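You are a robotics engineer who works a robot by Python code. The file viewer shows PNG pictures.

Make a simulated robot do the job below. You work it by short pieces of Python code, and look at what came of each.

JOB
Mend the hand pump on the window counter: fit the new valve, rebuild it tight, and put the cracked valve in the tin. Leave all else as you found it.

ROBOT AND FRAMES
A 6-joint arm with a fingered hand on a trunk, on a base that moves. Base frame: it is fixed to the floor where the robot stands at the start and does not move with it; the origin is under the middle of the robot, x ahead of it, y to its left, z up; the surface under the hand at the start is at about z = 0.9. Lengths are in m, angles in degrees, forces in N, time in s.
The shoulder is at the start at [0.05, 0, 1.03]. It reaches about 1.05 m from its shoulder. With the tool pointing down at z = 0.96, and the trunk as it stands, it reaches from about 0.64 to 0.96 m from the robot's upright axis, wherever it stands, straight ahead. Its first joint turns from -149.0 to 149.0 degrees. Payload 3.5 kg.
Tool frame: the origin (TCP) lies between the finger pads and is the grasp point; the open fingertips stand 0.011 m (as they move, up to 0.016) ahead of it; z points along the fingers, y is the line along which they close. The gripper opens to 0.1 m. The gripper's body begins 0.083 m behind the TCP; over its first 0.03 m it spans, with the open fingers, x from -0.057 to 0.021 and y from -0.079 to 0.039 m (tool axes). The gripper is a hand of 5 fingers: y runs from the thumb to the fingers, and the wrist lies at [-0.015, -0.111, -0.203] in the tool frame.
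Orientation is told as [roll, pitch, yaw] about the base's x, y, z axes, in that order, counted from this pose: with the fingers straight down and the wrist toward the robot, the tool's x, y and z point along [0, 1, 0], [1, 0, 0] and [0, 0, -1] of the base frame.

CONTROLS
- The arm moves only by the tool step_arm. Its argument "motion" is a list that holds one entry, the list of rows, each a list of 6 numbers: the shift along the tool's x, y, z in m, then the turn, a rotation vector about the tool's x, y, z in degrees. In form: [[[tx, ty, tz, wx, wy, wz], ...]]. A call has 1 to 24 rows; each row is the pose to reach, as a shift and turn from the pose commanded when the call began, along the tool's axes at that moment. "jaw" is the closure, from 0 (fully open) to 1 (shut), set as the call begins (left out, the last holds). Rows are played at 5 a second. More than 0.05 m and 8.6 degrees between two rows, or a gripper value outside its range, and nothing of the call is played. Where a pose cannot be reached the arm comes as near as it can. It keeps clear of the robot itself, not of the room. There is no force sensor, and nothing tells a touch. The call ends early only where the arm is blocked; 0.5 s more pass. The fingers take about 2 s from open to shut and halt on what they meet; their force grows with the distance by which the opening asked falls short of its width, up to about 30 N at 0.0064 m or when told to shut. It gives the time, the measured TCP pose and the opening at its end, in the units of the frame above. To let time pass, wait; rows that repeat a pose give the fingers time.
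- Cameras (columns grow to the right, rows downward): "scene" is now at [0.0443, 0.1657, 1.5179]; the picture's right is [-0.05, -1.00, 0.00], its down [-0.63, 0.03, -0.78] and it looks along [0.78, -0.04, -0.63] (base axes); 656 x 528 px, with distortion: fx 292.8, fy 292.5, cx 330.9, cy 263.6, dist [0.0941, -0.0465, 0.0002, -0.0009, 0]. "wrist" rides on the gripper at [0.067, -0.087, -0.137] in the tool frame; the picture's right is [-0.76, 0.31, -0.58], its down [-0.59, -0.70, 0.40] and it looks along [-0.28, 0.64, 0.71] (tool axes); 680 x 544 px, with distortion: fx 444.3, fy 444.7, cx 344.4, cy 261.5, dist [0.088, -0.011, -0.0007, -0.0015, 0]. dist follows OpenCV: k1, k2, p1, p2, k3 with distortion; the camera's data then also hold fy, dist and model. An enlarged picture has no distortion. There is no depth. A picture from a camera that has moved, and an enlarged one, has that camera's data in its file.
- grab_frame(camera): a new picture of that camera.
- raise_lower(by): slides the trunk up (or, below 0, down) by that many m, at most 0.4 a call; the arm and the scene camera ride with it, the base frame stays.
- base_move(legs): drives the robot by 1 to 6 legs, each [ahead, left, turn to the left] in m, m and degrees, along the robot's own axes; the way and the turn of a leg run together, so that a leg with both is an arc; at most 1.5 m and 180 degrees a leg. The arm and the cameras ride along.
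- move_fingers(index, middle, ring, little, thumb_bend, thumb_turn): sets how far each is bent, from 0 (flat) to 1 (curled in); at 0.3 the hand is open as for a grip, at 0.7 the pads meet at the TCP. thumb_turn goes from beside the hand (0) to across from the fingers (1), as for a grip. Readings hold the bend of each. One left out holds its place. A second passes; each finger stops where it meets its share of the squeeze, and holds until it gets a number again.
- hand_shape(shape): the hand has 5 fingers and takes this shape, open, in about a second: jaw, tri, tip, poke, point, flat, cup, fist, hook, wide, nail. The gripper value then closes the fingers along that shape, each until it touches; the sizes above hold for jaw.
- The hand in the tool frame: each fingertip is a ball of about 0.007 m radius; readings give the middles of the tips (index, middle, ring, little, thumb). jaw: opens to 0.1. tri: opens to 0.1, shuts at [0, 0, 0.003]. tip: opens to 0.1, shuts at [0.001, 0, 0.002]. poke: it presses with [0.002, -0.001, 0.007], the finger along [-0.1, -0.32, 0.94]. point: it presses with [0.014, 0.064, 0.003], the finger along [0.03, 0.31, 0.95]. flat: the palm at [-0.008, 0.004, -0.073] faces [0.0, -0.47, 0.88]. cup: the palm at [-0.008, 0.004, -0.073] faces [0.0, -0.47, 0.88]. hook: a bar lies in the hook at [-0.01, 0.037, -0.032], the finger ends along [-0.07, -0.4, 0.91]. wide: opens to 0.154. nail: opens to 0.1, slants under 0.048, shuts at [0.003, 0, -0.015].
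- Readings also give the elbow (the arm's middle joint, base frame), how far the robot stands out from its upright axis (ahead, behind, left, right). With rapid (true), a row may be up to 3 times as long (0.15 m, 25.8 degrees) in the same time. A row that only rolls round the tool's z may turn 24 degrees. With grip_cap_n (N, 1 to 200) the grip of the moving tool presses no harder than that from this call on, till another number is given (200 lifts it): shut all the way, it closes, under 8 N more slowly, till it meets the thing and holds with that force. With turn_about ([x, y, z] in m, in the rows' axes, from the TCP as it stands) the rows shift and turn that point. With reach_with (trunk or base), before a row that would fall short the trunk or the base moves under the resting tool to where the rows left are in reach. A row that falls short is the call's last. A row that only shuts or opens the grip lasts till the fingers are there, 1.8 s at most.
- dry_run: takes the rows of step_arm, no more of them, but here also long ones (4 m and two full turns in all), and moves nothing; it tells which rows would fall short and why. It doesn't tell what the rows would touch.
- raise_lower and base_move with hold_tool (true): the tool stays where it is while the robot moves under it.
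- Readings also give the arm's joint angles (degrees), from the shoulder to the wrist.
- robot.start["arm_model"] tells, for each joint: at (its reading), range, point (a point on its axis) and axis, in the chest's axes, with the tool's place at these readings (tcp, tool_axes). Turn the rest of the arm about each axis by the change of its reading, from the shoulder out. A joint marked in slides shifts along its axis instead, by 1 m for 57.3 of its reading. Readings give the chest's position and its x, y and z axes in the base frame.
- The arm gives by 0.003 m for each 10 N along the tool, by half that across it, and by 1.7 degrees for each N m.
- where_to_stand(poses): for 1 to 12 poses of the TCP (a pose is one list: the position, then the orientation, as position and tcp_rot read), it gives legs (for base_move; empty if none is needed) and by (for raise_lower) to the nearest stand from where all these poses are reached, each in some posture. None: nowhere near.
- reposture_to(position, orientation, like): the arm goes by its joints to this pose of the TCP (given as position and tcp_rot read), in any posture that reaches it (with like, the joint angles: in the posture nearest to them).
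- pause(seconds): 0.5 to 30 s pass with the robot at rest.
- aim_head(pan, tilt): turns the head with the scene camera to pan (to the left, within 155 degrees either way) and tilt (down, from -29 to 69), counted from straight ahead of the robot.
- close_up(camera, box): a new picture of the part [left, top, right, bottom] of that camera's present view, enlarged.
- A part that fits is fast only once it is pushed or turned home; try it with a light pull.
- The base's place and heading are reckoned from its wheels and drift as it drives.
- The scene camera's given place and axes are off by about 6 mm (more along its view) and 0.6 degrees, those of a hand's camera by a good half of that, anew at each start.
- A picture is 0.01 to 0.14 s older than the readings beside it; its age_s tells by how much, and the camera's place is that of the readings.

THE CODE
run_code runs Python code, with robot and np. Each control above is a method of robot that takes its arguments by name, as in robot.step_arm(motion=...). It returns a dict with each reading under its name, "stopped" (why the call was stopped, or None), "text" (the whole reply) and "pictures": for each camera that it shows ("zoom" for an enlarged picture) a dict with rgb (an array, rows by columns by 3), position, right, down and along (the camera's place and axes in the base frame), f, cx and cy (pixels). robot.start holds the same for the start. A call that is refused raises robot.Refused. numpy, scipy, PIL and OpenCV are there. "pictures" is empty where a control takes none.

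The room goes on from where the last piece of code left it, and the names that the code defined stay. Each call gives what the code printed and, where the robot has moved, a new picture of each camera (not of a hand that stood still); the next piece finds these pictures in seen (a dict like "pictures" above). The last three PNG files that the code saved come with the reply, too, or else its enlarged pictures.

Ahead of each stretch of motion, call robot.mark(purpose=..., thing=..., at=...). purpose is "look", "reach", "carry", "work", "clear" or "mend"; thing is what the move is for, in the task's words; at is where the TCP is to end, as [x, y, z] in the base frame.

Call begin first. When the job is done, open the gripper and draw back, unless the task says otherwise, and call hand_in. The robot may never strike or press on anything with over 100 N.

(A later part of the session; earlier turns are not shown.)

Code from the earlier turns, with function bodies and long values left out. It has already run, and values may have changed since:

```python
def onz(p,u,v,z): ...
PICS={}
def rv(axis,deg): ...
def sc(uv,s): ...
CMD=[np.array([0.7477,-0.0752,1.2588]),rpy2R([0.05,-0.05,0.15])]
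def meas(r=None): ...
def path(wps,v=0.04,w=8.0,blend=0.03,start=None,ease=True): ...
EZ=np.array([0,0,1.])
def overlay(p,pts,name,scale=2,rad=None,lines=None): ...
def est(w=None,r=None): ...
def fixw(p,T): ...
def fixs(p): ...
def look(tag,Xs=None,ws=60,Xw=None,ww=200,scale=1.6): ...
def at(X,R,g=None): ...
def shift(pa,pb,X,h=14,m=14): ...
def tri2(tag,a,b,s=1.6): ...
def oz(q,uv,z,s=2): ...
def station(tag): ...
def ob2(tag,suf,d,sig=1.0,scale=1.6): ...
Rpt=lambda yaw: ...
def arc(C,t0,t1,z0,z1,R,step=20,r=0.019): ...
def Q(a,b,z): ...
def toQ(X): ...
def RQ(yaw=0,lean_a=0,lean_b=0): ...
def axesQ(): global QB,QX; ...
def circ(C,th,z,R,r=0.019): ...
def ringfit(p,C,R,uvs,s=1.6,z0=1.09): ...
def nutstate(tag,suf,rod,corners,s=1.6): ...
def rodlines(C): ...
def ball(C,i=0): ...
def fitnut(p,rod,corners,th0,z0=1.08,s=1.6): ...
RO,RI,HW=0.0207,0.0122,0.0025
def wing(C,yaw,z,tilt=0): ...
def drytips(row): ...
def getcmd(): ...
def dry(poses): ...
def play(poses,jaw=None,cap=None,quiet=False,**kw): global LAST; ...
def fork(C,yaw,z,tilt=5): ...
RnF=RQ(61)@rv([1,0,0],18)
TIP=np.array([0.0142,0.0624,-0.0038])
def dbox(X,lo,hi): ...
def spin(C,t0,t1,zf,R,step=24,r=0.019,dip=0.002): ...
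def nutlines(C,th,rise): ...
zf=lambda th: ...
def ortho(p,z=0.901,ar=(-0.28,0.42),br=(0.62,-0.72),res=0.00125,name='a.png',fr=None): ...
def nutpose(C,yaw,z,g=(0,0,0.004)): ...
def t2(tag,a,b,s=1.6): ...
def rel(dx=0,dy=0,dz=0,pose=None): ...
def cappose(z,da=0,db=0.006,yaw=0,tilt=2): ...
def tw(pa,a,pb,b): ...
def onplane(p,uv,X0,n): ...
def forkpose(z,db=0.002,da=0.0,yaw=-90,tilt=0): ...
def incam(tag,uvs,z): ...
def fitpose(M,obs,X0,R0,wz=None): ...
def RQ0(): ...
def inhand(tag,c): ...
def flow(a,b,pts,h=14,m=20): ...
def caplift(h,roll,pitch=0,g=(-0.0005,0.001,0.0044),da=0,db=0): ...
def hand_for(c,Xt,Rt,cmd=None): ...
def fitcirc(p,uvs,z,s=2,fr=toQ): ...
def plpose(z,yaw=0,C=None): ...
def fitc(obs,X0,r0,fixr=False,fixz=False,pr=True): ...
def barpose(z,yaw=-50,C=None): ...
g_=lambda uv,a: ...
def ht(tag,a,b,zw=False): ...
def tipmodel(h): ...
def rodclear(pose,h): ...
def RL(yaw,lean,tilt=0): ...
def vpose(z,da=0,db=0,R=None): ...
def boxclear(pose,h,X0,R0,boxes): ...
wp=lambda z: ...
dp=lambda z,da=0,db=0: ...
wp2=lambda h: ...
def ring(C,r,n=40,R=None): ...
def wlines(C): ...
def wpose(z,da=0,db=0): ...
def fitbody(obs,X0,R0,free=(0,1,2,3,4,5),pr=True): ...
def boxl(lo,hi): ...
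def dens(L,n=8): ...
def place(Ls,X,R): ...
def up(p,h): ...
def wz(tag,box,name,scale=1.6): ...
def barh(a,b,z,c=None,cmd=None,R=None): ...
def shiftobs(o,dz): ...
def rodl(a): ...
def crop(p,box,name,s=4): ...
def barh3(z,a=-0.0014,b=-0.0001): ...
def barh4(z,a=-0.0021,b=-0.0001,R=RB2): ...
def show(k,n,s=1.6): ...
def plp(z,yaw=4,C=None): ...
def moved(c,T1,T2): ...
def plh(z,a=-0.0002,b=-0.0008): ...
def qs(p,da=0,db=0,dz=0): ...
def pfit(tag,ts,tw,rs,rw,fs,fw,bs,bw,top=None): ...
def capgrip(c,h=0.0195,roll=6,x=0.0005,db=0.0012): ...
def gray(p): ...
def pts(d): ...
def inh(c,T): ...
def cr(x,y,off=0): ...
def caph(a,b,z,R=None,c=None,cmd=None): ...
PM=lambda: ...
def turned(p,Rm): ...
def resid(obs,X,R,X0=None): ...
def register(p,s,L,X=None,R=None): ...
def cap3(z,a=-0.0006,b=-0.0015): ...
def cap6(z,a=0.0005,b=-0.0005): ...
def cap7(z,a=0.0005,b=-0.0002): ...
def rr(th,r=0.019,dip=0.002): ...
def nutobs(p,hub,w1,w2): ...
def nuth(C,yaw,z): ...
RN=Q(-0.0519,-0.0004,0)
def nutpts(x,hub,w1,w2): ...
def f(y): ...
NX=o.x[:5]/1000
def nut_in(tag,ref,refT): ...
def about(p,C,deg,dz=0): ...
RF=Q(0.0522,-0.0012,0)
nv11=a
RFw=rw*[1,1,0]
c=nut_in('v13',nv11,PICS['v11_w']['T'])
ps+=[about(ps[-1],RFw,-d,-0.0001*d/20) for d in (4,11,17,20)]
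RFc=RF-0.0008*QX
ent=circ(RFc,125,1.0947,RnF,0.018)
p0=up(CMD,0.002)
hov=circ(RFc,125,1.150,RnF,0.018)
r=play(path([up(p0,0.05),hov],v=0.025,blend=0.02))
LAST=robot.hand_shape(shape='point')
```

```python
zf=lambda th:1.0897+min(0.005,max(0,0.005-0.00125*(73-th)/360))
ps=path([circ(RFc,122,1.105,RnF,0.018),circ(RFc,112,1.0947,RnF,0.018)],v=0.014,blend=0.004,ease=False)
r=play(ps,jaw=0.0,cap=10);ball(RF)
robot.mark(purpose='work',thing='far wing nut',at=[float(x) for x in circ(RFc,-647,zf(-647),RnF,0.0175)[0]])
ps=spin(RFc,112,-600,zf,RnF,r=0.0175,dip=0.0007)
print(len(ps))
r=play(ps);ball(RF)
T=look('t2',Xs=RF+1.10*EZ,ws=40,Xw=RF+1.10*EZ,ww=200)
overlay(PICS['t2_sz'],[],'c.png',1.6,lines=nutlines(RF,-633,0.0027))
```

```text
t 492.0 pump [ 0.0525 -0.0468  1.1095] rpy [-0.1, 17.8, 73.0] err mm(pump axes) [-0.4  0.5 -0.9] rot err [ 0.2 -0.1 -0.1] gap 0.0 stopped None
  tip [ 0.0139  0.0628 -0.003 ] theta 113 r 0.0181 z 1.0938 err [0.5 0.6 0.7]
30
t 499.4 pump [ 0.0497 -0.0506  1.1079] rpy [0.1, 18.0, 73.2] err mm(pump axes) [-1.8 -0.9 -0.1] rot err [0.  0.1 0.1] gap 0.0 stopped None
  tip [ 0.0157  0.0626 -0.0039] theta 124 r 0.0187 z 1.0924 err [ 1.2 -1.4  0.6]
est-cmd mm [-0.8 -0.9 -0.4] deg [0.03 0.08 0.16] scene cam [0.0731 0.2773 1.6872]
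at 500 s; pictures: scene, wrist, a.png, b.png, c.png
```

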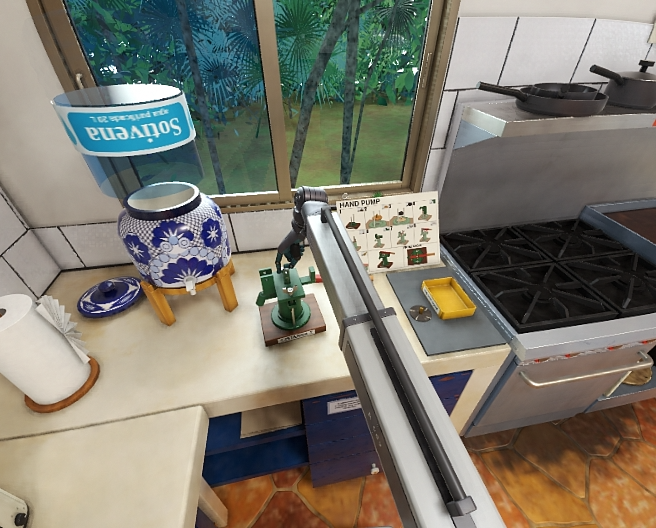

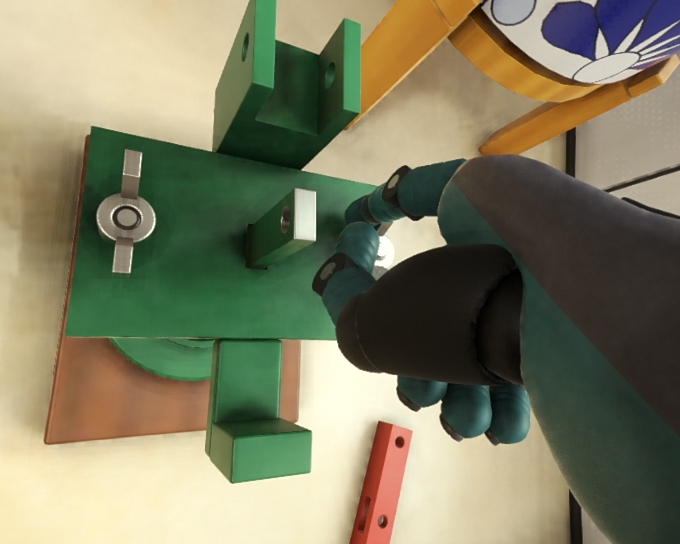

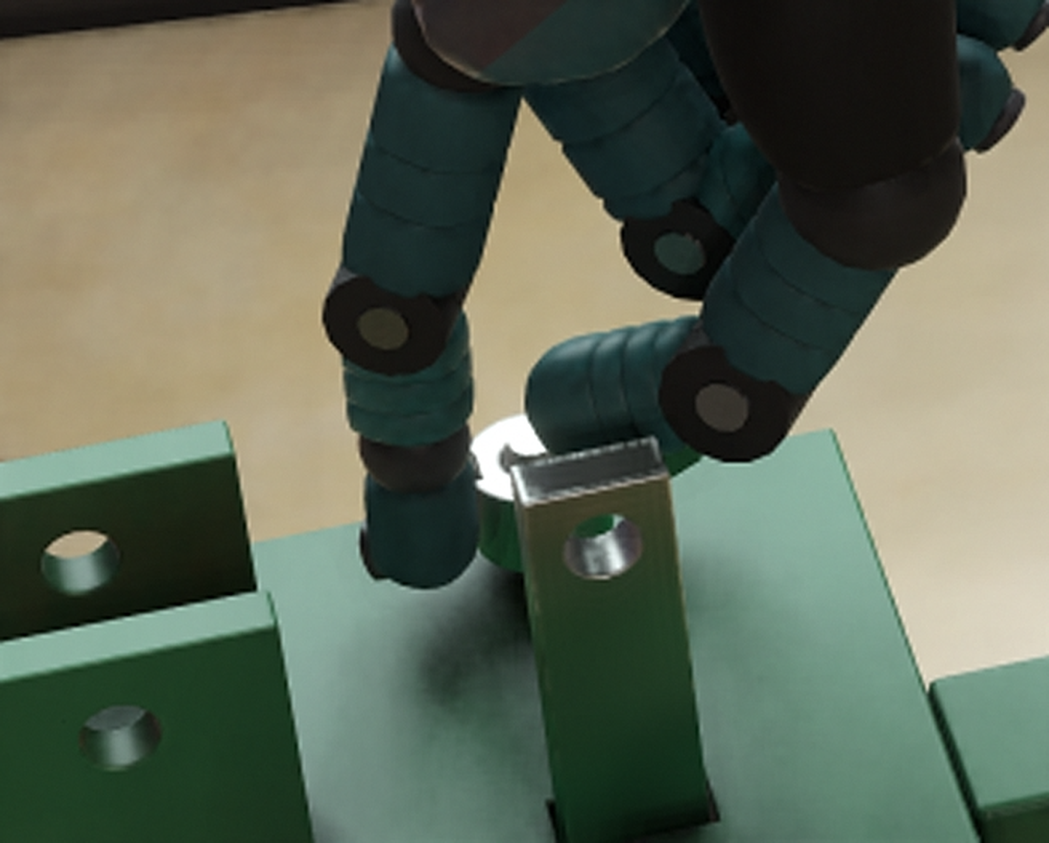

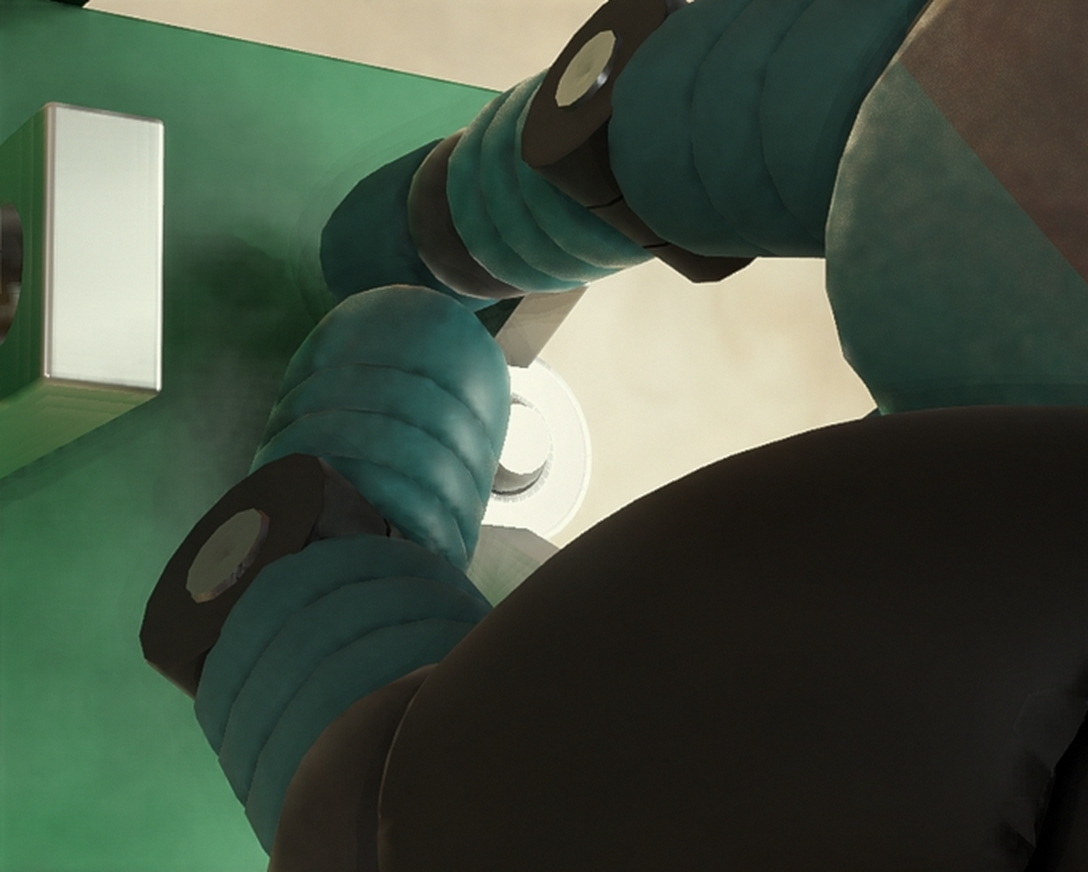

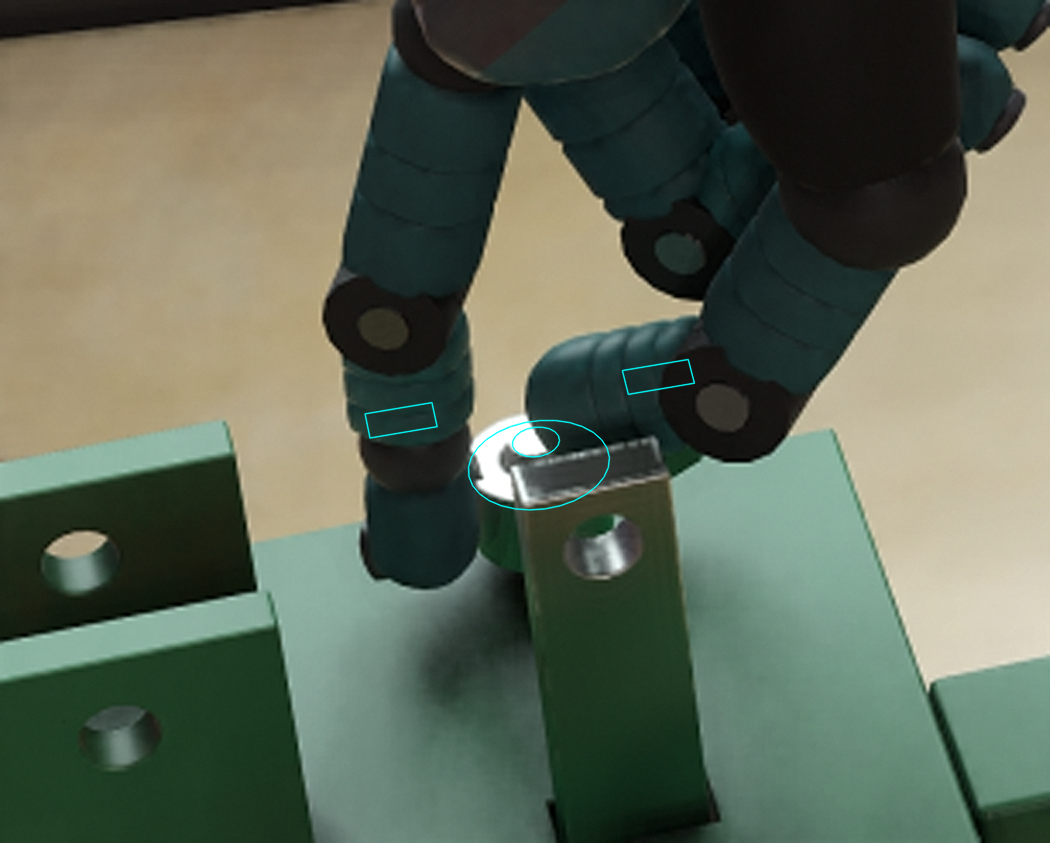

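```python
robot.mark(purpose='work',thing='far wing nut',at=[float(x) for x in circ(RFc,-1260,zf(-1260),RnF,0.0175)[0]])
ps=spin(RFc,-600,-1176,zf,RnF,r=0.0175,dip=0.0007)
print(len(ps))
r=play(ps);ball(RF)
ps=spin(RFc,-1176,-1236,zf,RnF,step=15,r=0.0175,dip=0.0007)
t=np.array(LAST['fingertips'][0])
if np.linalg.norm(t-TIP)<0.003:
    r=play(ps);ball(RF)
T=look('t3',Xs=RF+1.10*EZ,ws=40,Xw=RF+1.10*EZ,ww=200)
overlay(PICS['t3_sz'],[],'c.png',1.6,lines=nutlines(RF,-1269,0.0004))
```

```text
24
t 505.1 pump [ 0.0634 -0.0788  1.1049] rpy [-0.1, 17.8, 72.8] err mm(pump axes) [ 0.9  1.6 -1.1] rot err [ 0.2 -0.1 -0.3] gap 0.0931 stopped None
  tip [ 0.0103  0.06   -0.0018] theta -92 r 0.0219 z 1.0892 err [-0.2  2.1  0.5]
est-cmd mm [ 1.7  1.3 -1.2] deg [ 0.1  -0.14 -0.2 ] scene cam [0.0741 0.2776 1.6871]
at 506 s; pictures: scene, wrist, a.png, b.png, c.png
```

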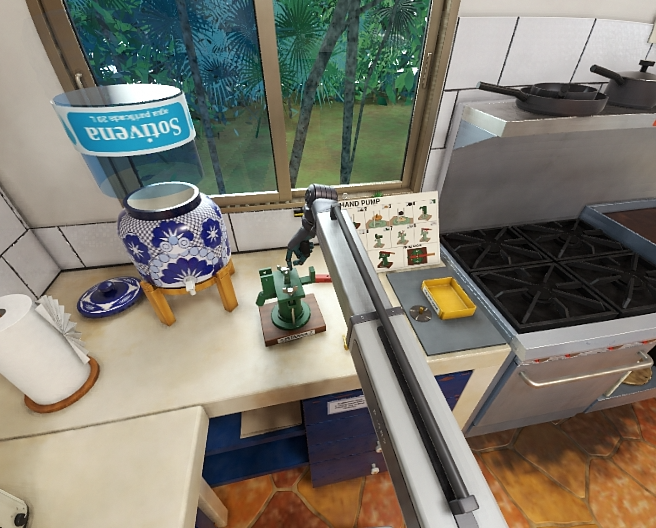

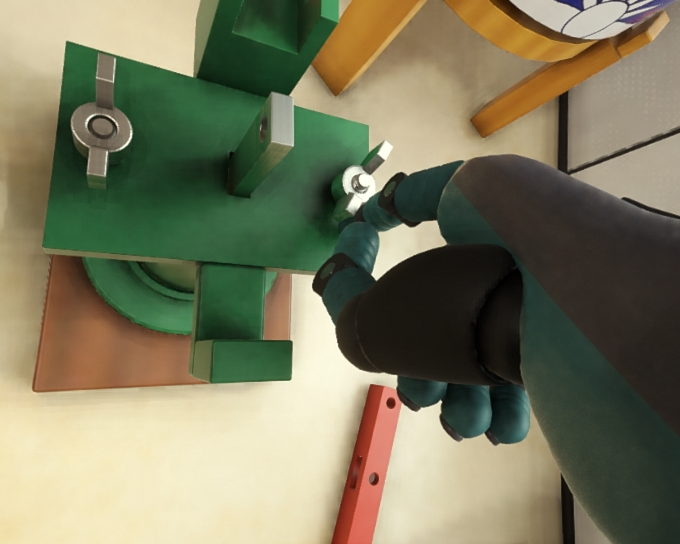

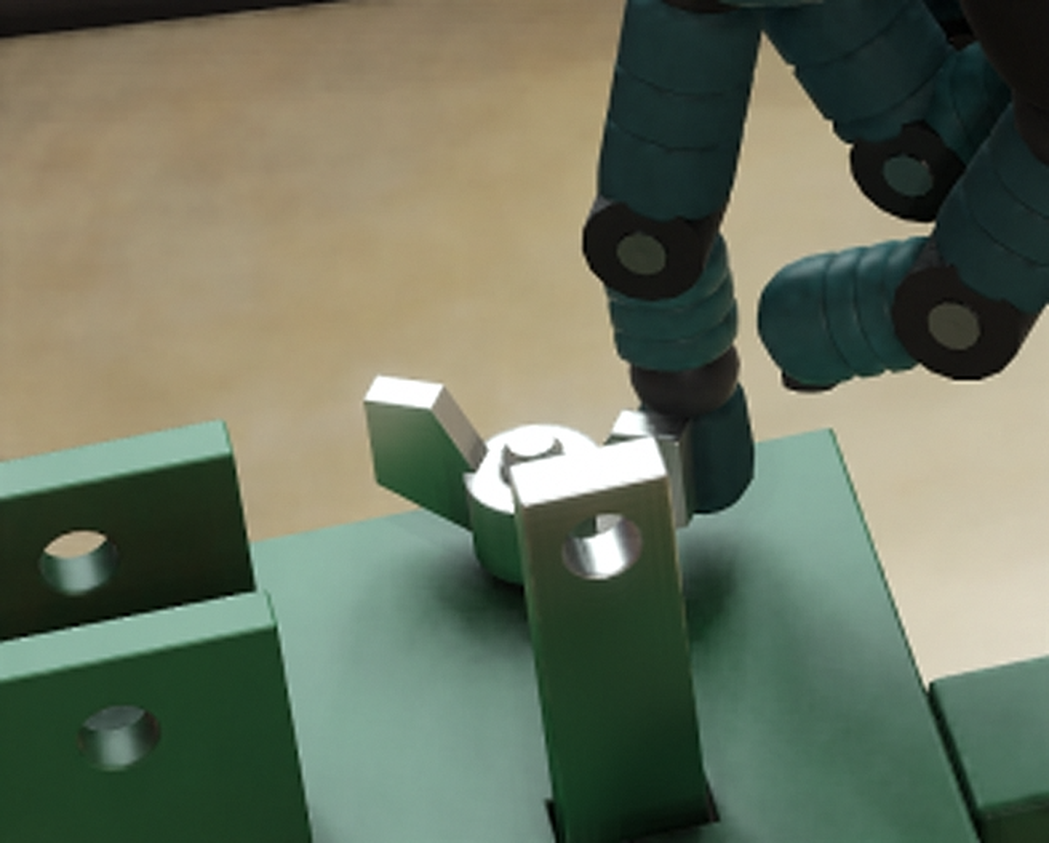

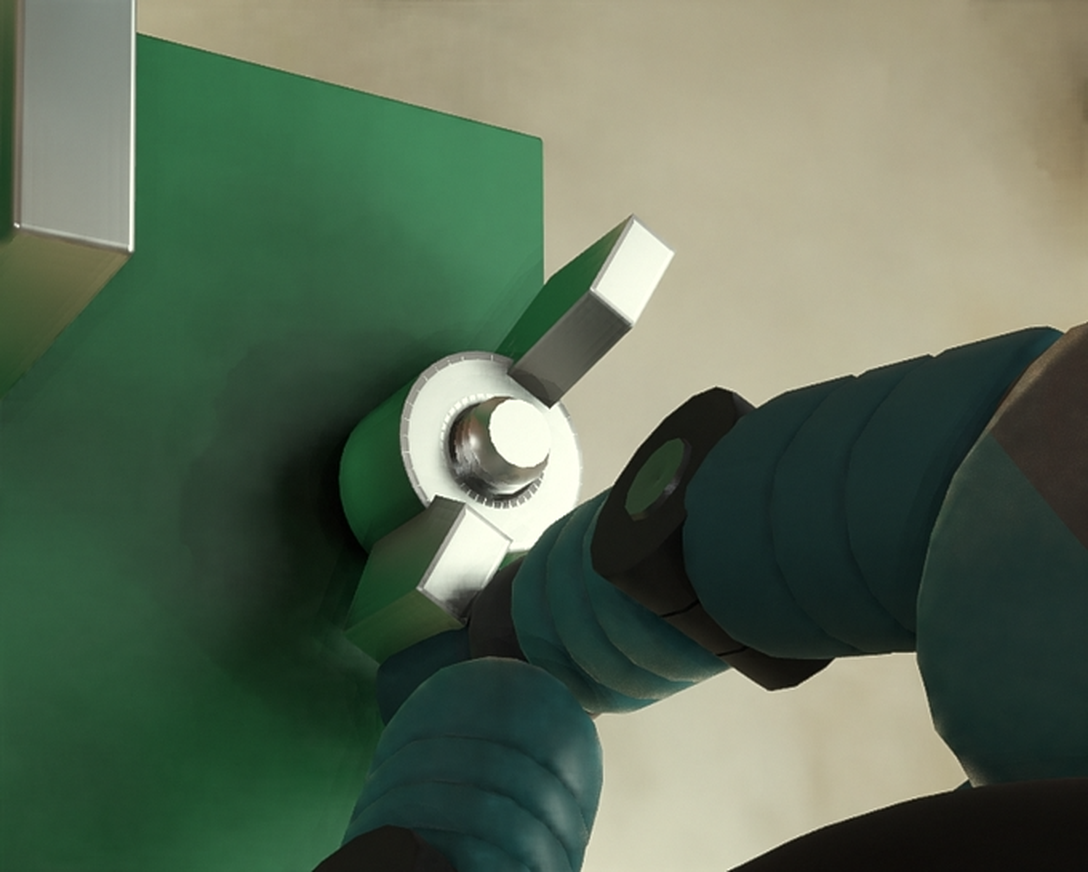

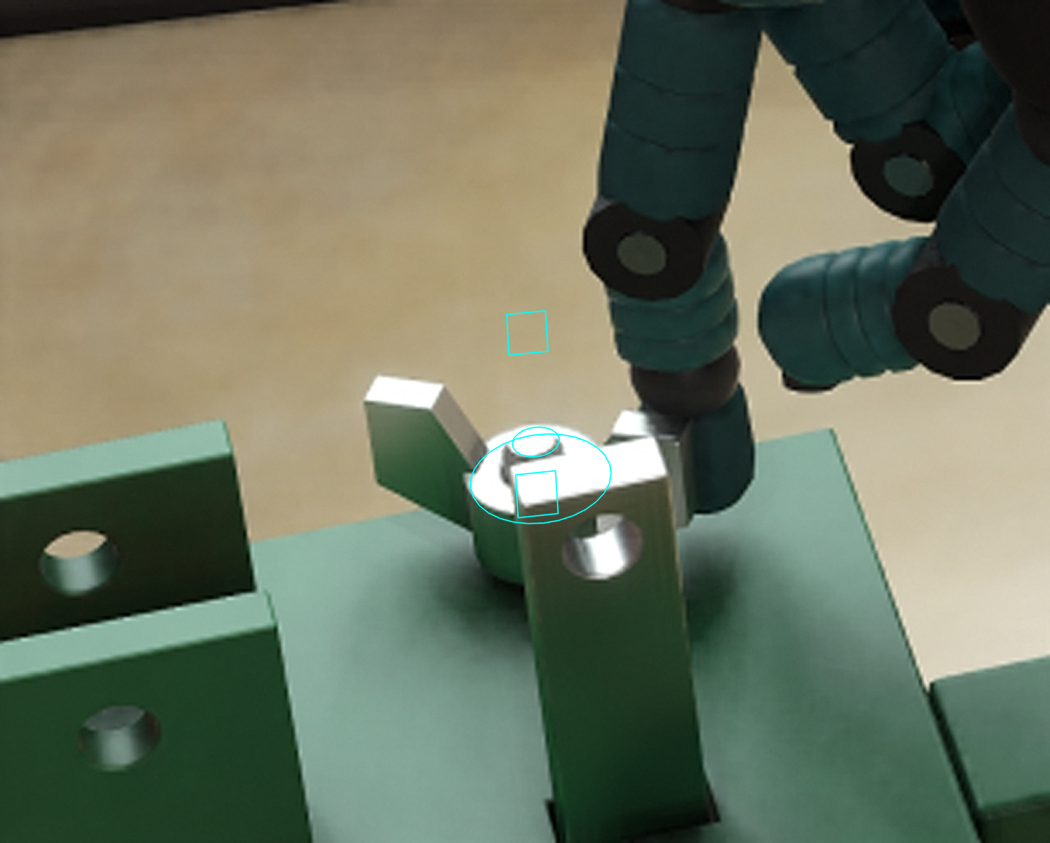

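```python
print(NX)
w=PICS['t3_wz'];s=PICS['t3_sz']
def nutfit(obs,C,th,rise):
    X,R=fitbody(obs,np.array([C[0],C[1],1.078+rise]),rv(EZ,th)@RQ0(),(0,1,2,5))[:2]
    u=RQ0().T@R[:,0];print('nut',toQ(X).round(4),'theta %.1f'%np.degrees(np.arctan2(u[1],u[0])));return X,R
H=0.023
ow=[('p',(RO,HW,H),(634,215)),('p',(RO,-HW,H),(674,252)),('p',(RI,-HW,H),(633,324)),('p',(RI,HW,H),(592,290)),
    ('p',(-RI,HW,H),(466,503)),('p',(-RI,-HW,H),(512,542)),('p',(-RO,-HW,H),(465,622)),('p',(-RO,HW,H),(418,588))]
os_=[('p',(RO,HW,H),(364,400)),('p',(RO,-HW,H),(378,376)),('p',(RI,-HW,H),(442,384)),('p',(RI,HW,H),(430,408))]
nutfit([(w,1.6,ow)],RF,60,0.0005);nutfit([(w,1.6,ow),(s,1.6,os_)],RF,60,0.0005)
s1=PICS['t1_sz']
for nm,p,o in (('t1',s1,[(381,343),(405,321),(461,341),(440,364)]),('t3',s,[(364,400),(378,376),(442,384),(430,408)])):
    for z in (1.101,1.102,1.103,1.106,1.107):
        A=np.array([toQ(onz(p,*sc(uv,1.6),z)) for uv in o]).mean(0)-toQ(RF);print(nm,z,np.hypot(A[0],A[1]).round(4),np.degrees(np.arctan2(A[1],A[0])).round(1))
print([ (k) for k in PICS if k.startswith('f') or k.startswith('r')])
```

```text
[0.0204 0.0121 0.0024 0.0116 0.0213]
Q [0.0526 0.0004 1.0774] P [ 0.0743 -0.0001  1.0774] rot about a,b,z (Q) [ 0.    0.   59.79] res mm max/rms 0.27 0.12
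nut [0.0526 0.0004 1.0774] theta 59.8
Q [ 0.0514 -0.0005  1.0795] P [ 0.0732 -0.0011  1.0795] rot about a,b,z (Q) [ 0.    0.   59.63] res mm max/rms 0.44 0.18
nut [ 0.0514 -0.0005  1.0795] theta 59.6
t1 1.101 0.0218 29.3
t1 1.102 0.0208 31.3
t1 1.103 0.0198 33.5
t1 1.106 0.017 41.6
t1 1.107 0.0161 44.9
t3 1.101 0.0176 56.7
t3 1.102 0.0171 60.5
t3 1.103 0.0166 64.4
t3 1.106 0.0157 77.4
t3 1.107 0.0156 82.0
['r1_top', 'r1_bot', 'r2_top', 'r3_top', 'r4_top', 'f0', 'f1_s', 'f1_w', 'f1_sz', 'f1_wz', 'f2_s', 'f2_w', 'f2_wz', 'f3_s', 'f3_w', 'f3_sz', 'f3_wz', 'f4_s', 'f4_w', 'f4_sz', 'f5_s', 'f5_w', 'f5_sz', 'f6_s', 'f6_w', 'f6_sz', 'f6_wz', 'f7_s', 'f7_w', 'f7_sz', 'f7_wz', 'f8_s', 'f8_w', 'f8_sz', 'f8_wz', 'f9_s', 'f9_w', 'f9_sz', 'f9_wz', 'f10_s', 'f10_w', 'f10_sz', 'f10_wz', 'f10_c', 'f11_s', 'f11_w', 'f11_sz', 'f11_wz', 'f12_s', 'f12_w', 'f12_sz', 'f12_wz', 'f13_s', 'f13_w', 'f13_sz', 'f13_wz', 'f14_s', 'f14_w', 'f14_sz', 'f14_wz', 'f15_s', 'f15_w', 'f15_sz', 'f15_wz', 'f16_s', 'f16_w', 'f16_wz']
at 506 s; pictures: none, as the robot has not moved
```

```python
ps=[circ(RFc,-1184,1.0902,RnF,0.0160),circ(RFc,-1196,1.0902,RnF,0.0158),circ(RFc,-1208,1.0902,RnF,0.0160)]
r=play(ps);ball(RF)
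T=look('t4',Xs=RF+1.10*EZ,ws=40,Xw=RF+1.10*EZ,ww=200)
overlay(PICS['t4_sz'],[],'c.png',1.6,lines=nutlines(RF,30,0.0006))
```

```text
t 506.9 pump [ 0.0557 -0.0769  1.1052] rpy [-0.1, 17.9, 72.7] err mm(pump axes) [ 1.9 -0.1 -0.7] rot err [ 0.1 -0.1 -0.4] gap 0.0931 stopped None
  tip [ 0.0133  0.0607 -0.0033] theta -127 r 0.0182 z 1.0902 err [-1.8  0.8  0.4]
est-cmd mm [ 2.4 -0.8 -0.6] deg [ 0.06 -0.08 -0.28] scene cam [0.074  0.277  1.6872]
at 507 s; pictures: scene, wrist, a.png, b.png, c.png
```

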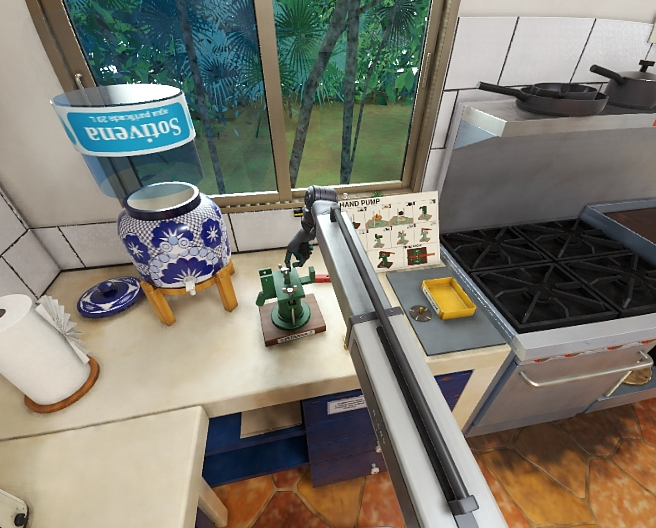

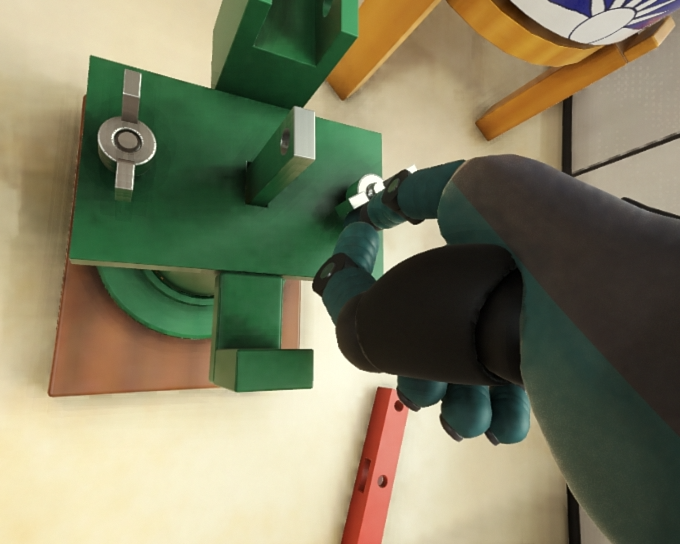

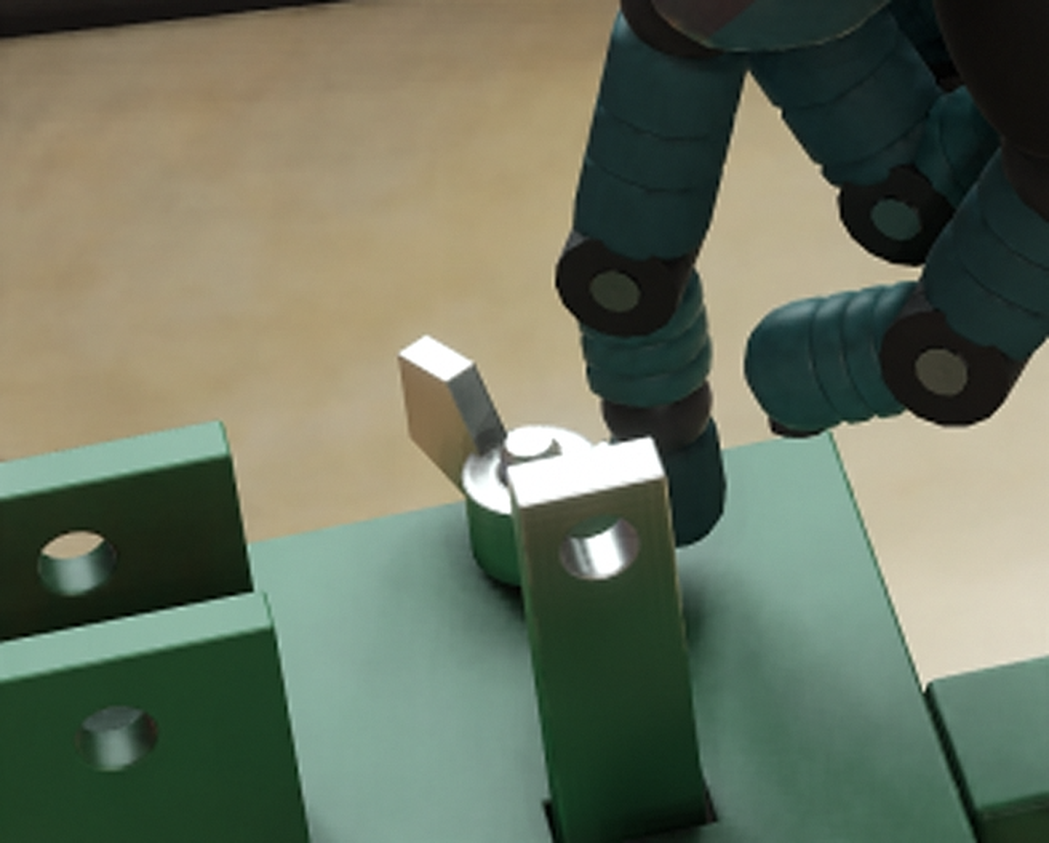

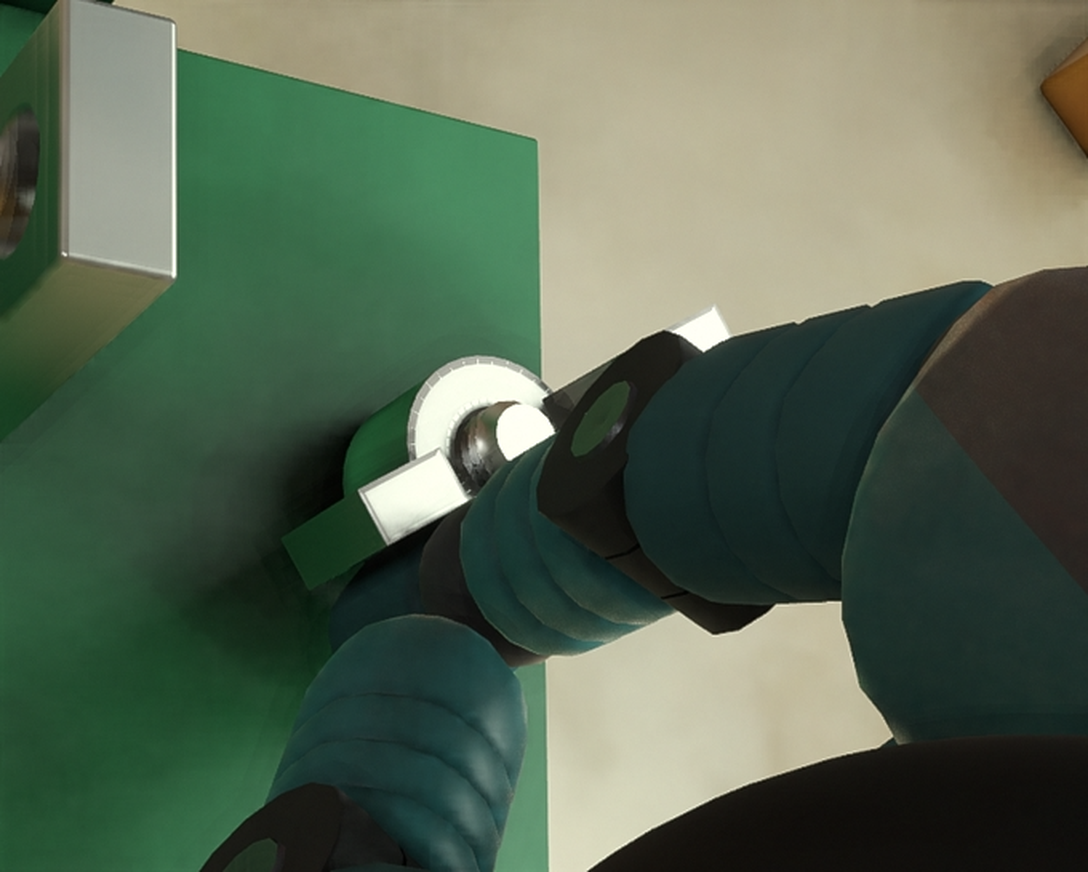

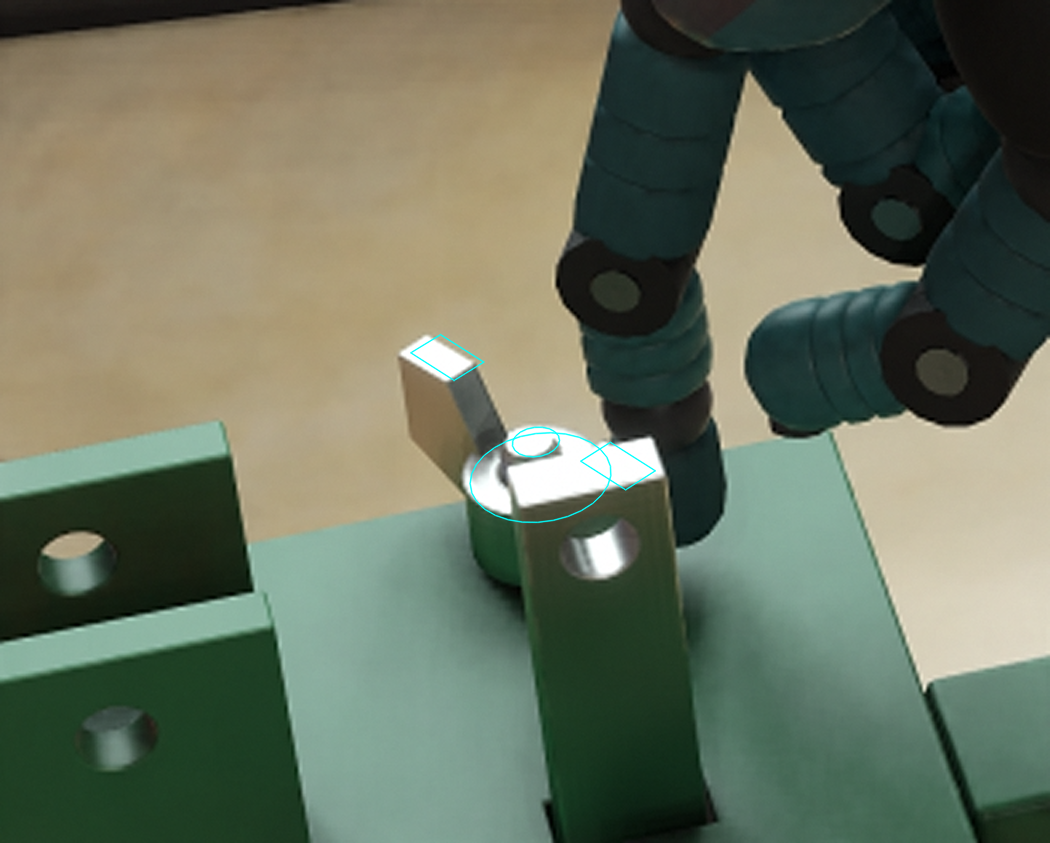

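```python
def lag(C,th):
    m=meas();t=np.array(LAST['fingertips'][0]);d=toQ(m[0]+m[1]@t)-toQ(C);a=np.degrees(np.arctan2(d[1],d[0]))
    l=(a-th+180)%360-180;print('  cmd',th,'lag %.0f r %.4f z %.4f'%(l,np.hypot(d[0],d[1]),d[2]),'tip',(1000*(t-TIP)).round(1),'arm',(1000*CMD[1].T@(m[0]-CMD[0])).round(1));return l
lag(RF,-1208)
robot.mark(purpose='work',thing='far wing nut',at=[float(x) for x in circ(RFc,-1340,1.0897,RnF,0.0168)[0]])
th=-1208
for t1 in (-1268,-1298,-1322,-1346):
    play(spin(RFc,th,t1,lambda t:1.0899,RnF,step=15,r=0.0168,dip=0.0003),quiet=True);th=t1
    if lag(RF,th)>12: break
T=look('t5',Xs=RF+1.10*EZ,ws=40,Xw=RF+1.10*EZ,ww=200)
```

```text
cmd -1208 lag 8 r 0.0173 z 1.0897 tip [-0.9 -1.7  0.5] arm [-1.8  0.8  0.4]
  cmd -1268 lag 5 r 0.0181 z 1.0897 tip [ 0.4 -0.8  0.7] arm [-0.5 -0.7 -0. ]
  cmd -1298 lag 12 r 0.0161 z 1.0898 tip [-0.3 -1.1  1. ] arm [-1.  -1.6 -0. ]
  cmd -1322 lag 3 r 0.0172 z 1.0898 tip [-0.5  1.3 -0.6] arm [ 0.5 -1.2  0.7]
  cmd -1346 lag 8 r 0.0204 z 1.0917 tip [ 1.4  1.  -1.6] arm [ 1.9  0.1 -0.6]
est-cmd mm [-0.6  0.6 -0.1] deg [0.06 0.1  0.32] scene cam [0.0731 0.2774 1.6872]
at 511 s; pictures: scene, wrist, a.png, b.png
```

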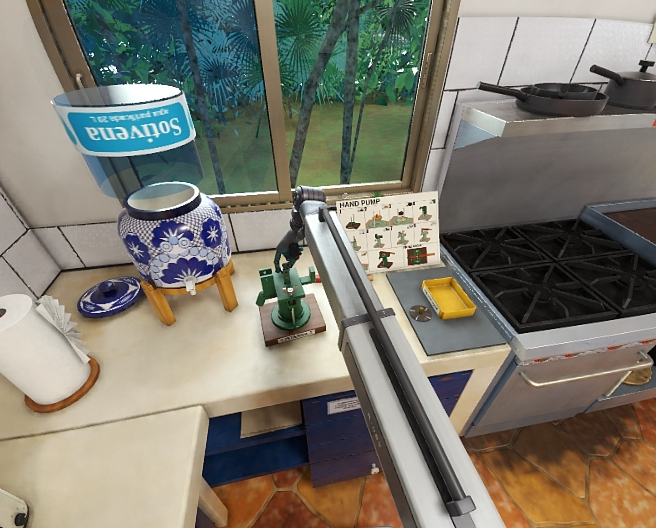

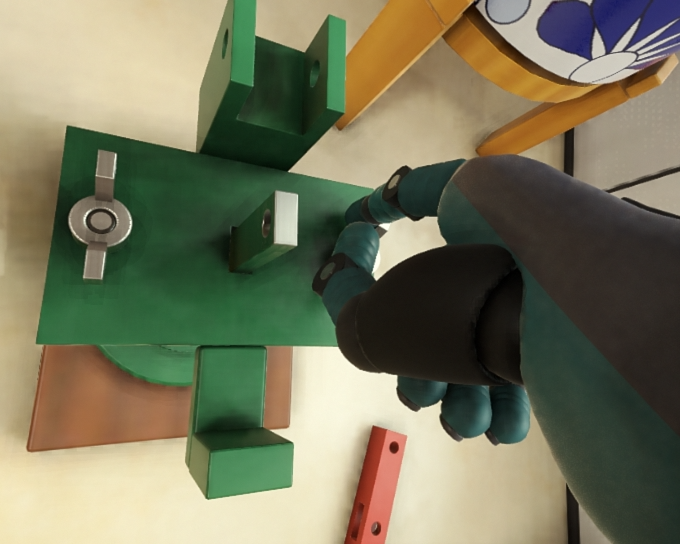

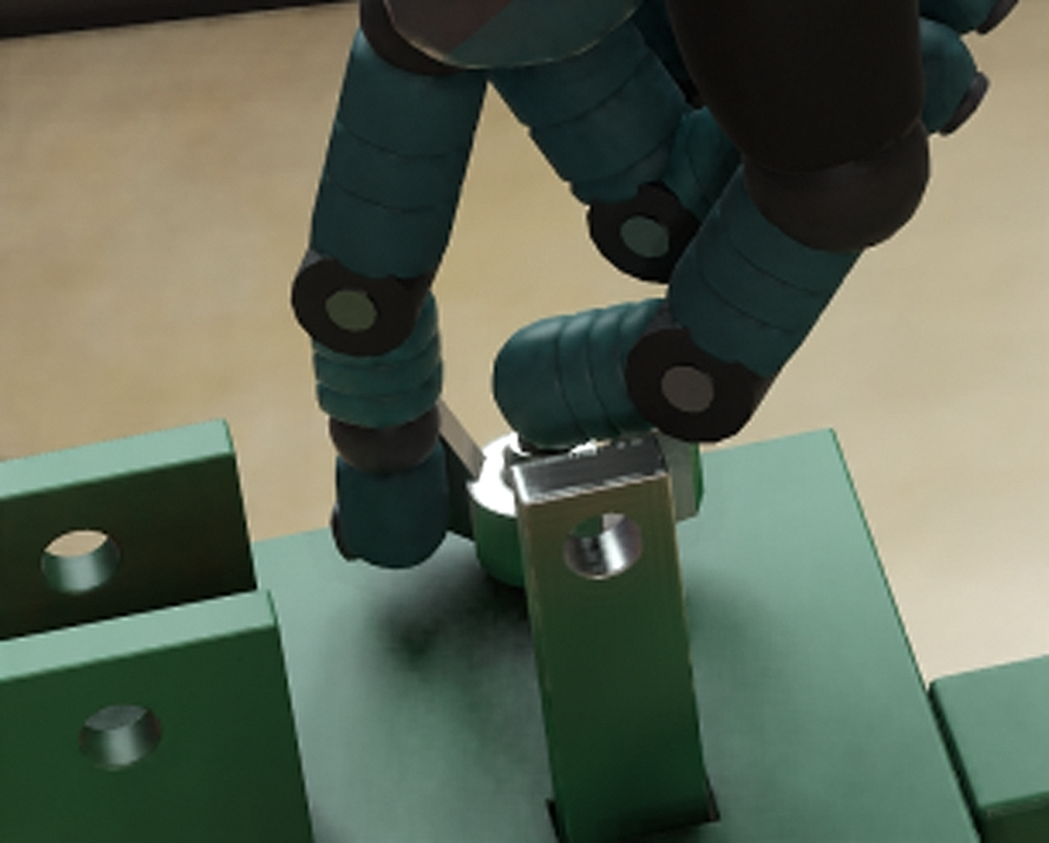

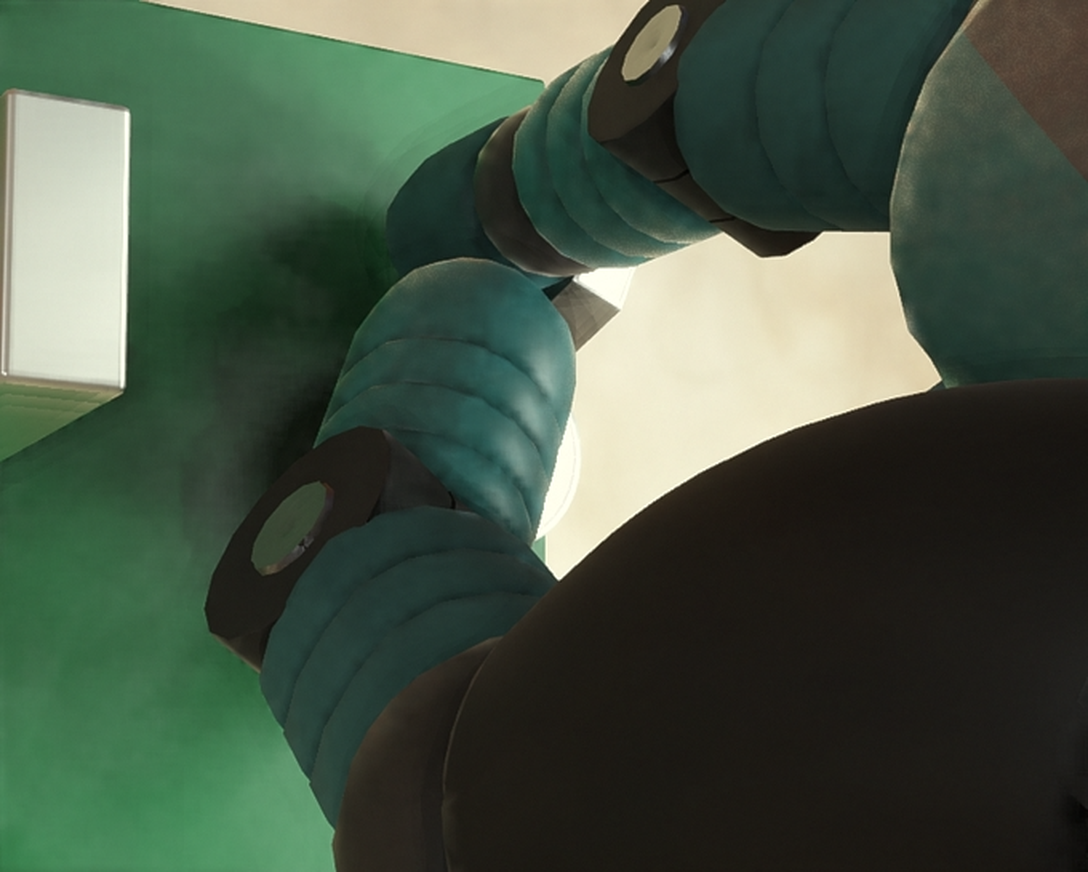

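```python
for t1 in (-1366,-1386,-1406,-1430,-1454):
    play(spin(RFc,th,t1,lambda t:1.0897,RnF,step=12,r=0.0160,dip=0.0),quiet=True);th=t1
    if lag(RF,th)>14: break
T=look('t6',Xs=RF+1.10*EZ,ws=40,Xw=RF+1.10*EZ,ww=200)
```

```text
cmd -1366 lag 9 r 0.0172 z 1.0910 tip [-0.7  0.7 -0.7] arm [ 2.5 -0.4 -0.6]
  cmd -1386 lag 11 r 0.0149 z 1.0896 tip [-0.8 -0.5 -0.2] arm [ 2.5 -0.1  0.6]
  cmd -1406 lag 15 r 0.0168 z 1.0879 tip [0.2 1.6 0. ] arm [2.2 1.4 1.2]
est-cmd mm [-0.7  2.2 -1.1] deg [0.24 0.05 0.56] scene cam [0.0731 0.2779 1.6872]
at 513 s; pictures: scene, wrist, a.png, b.png
```

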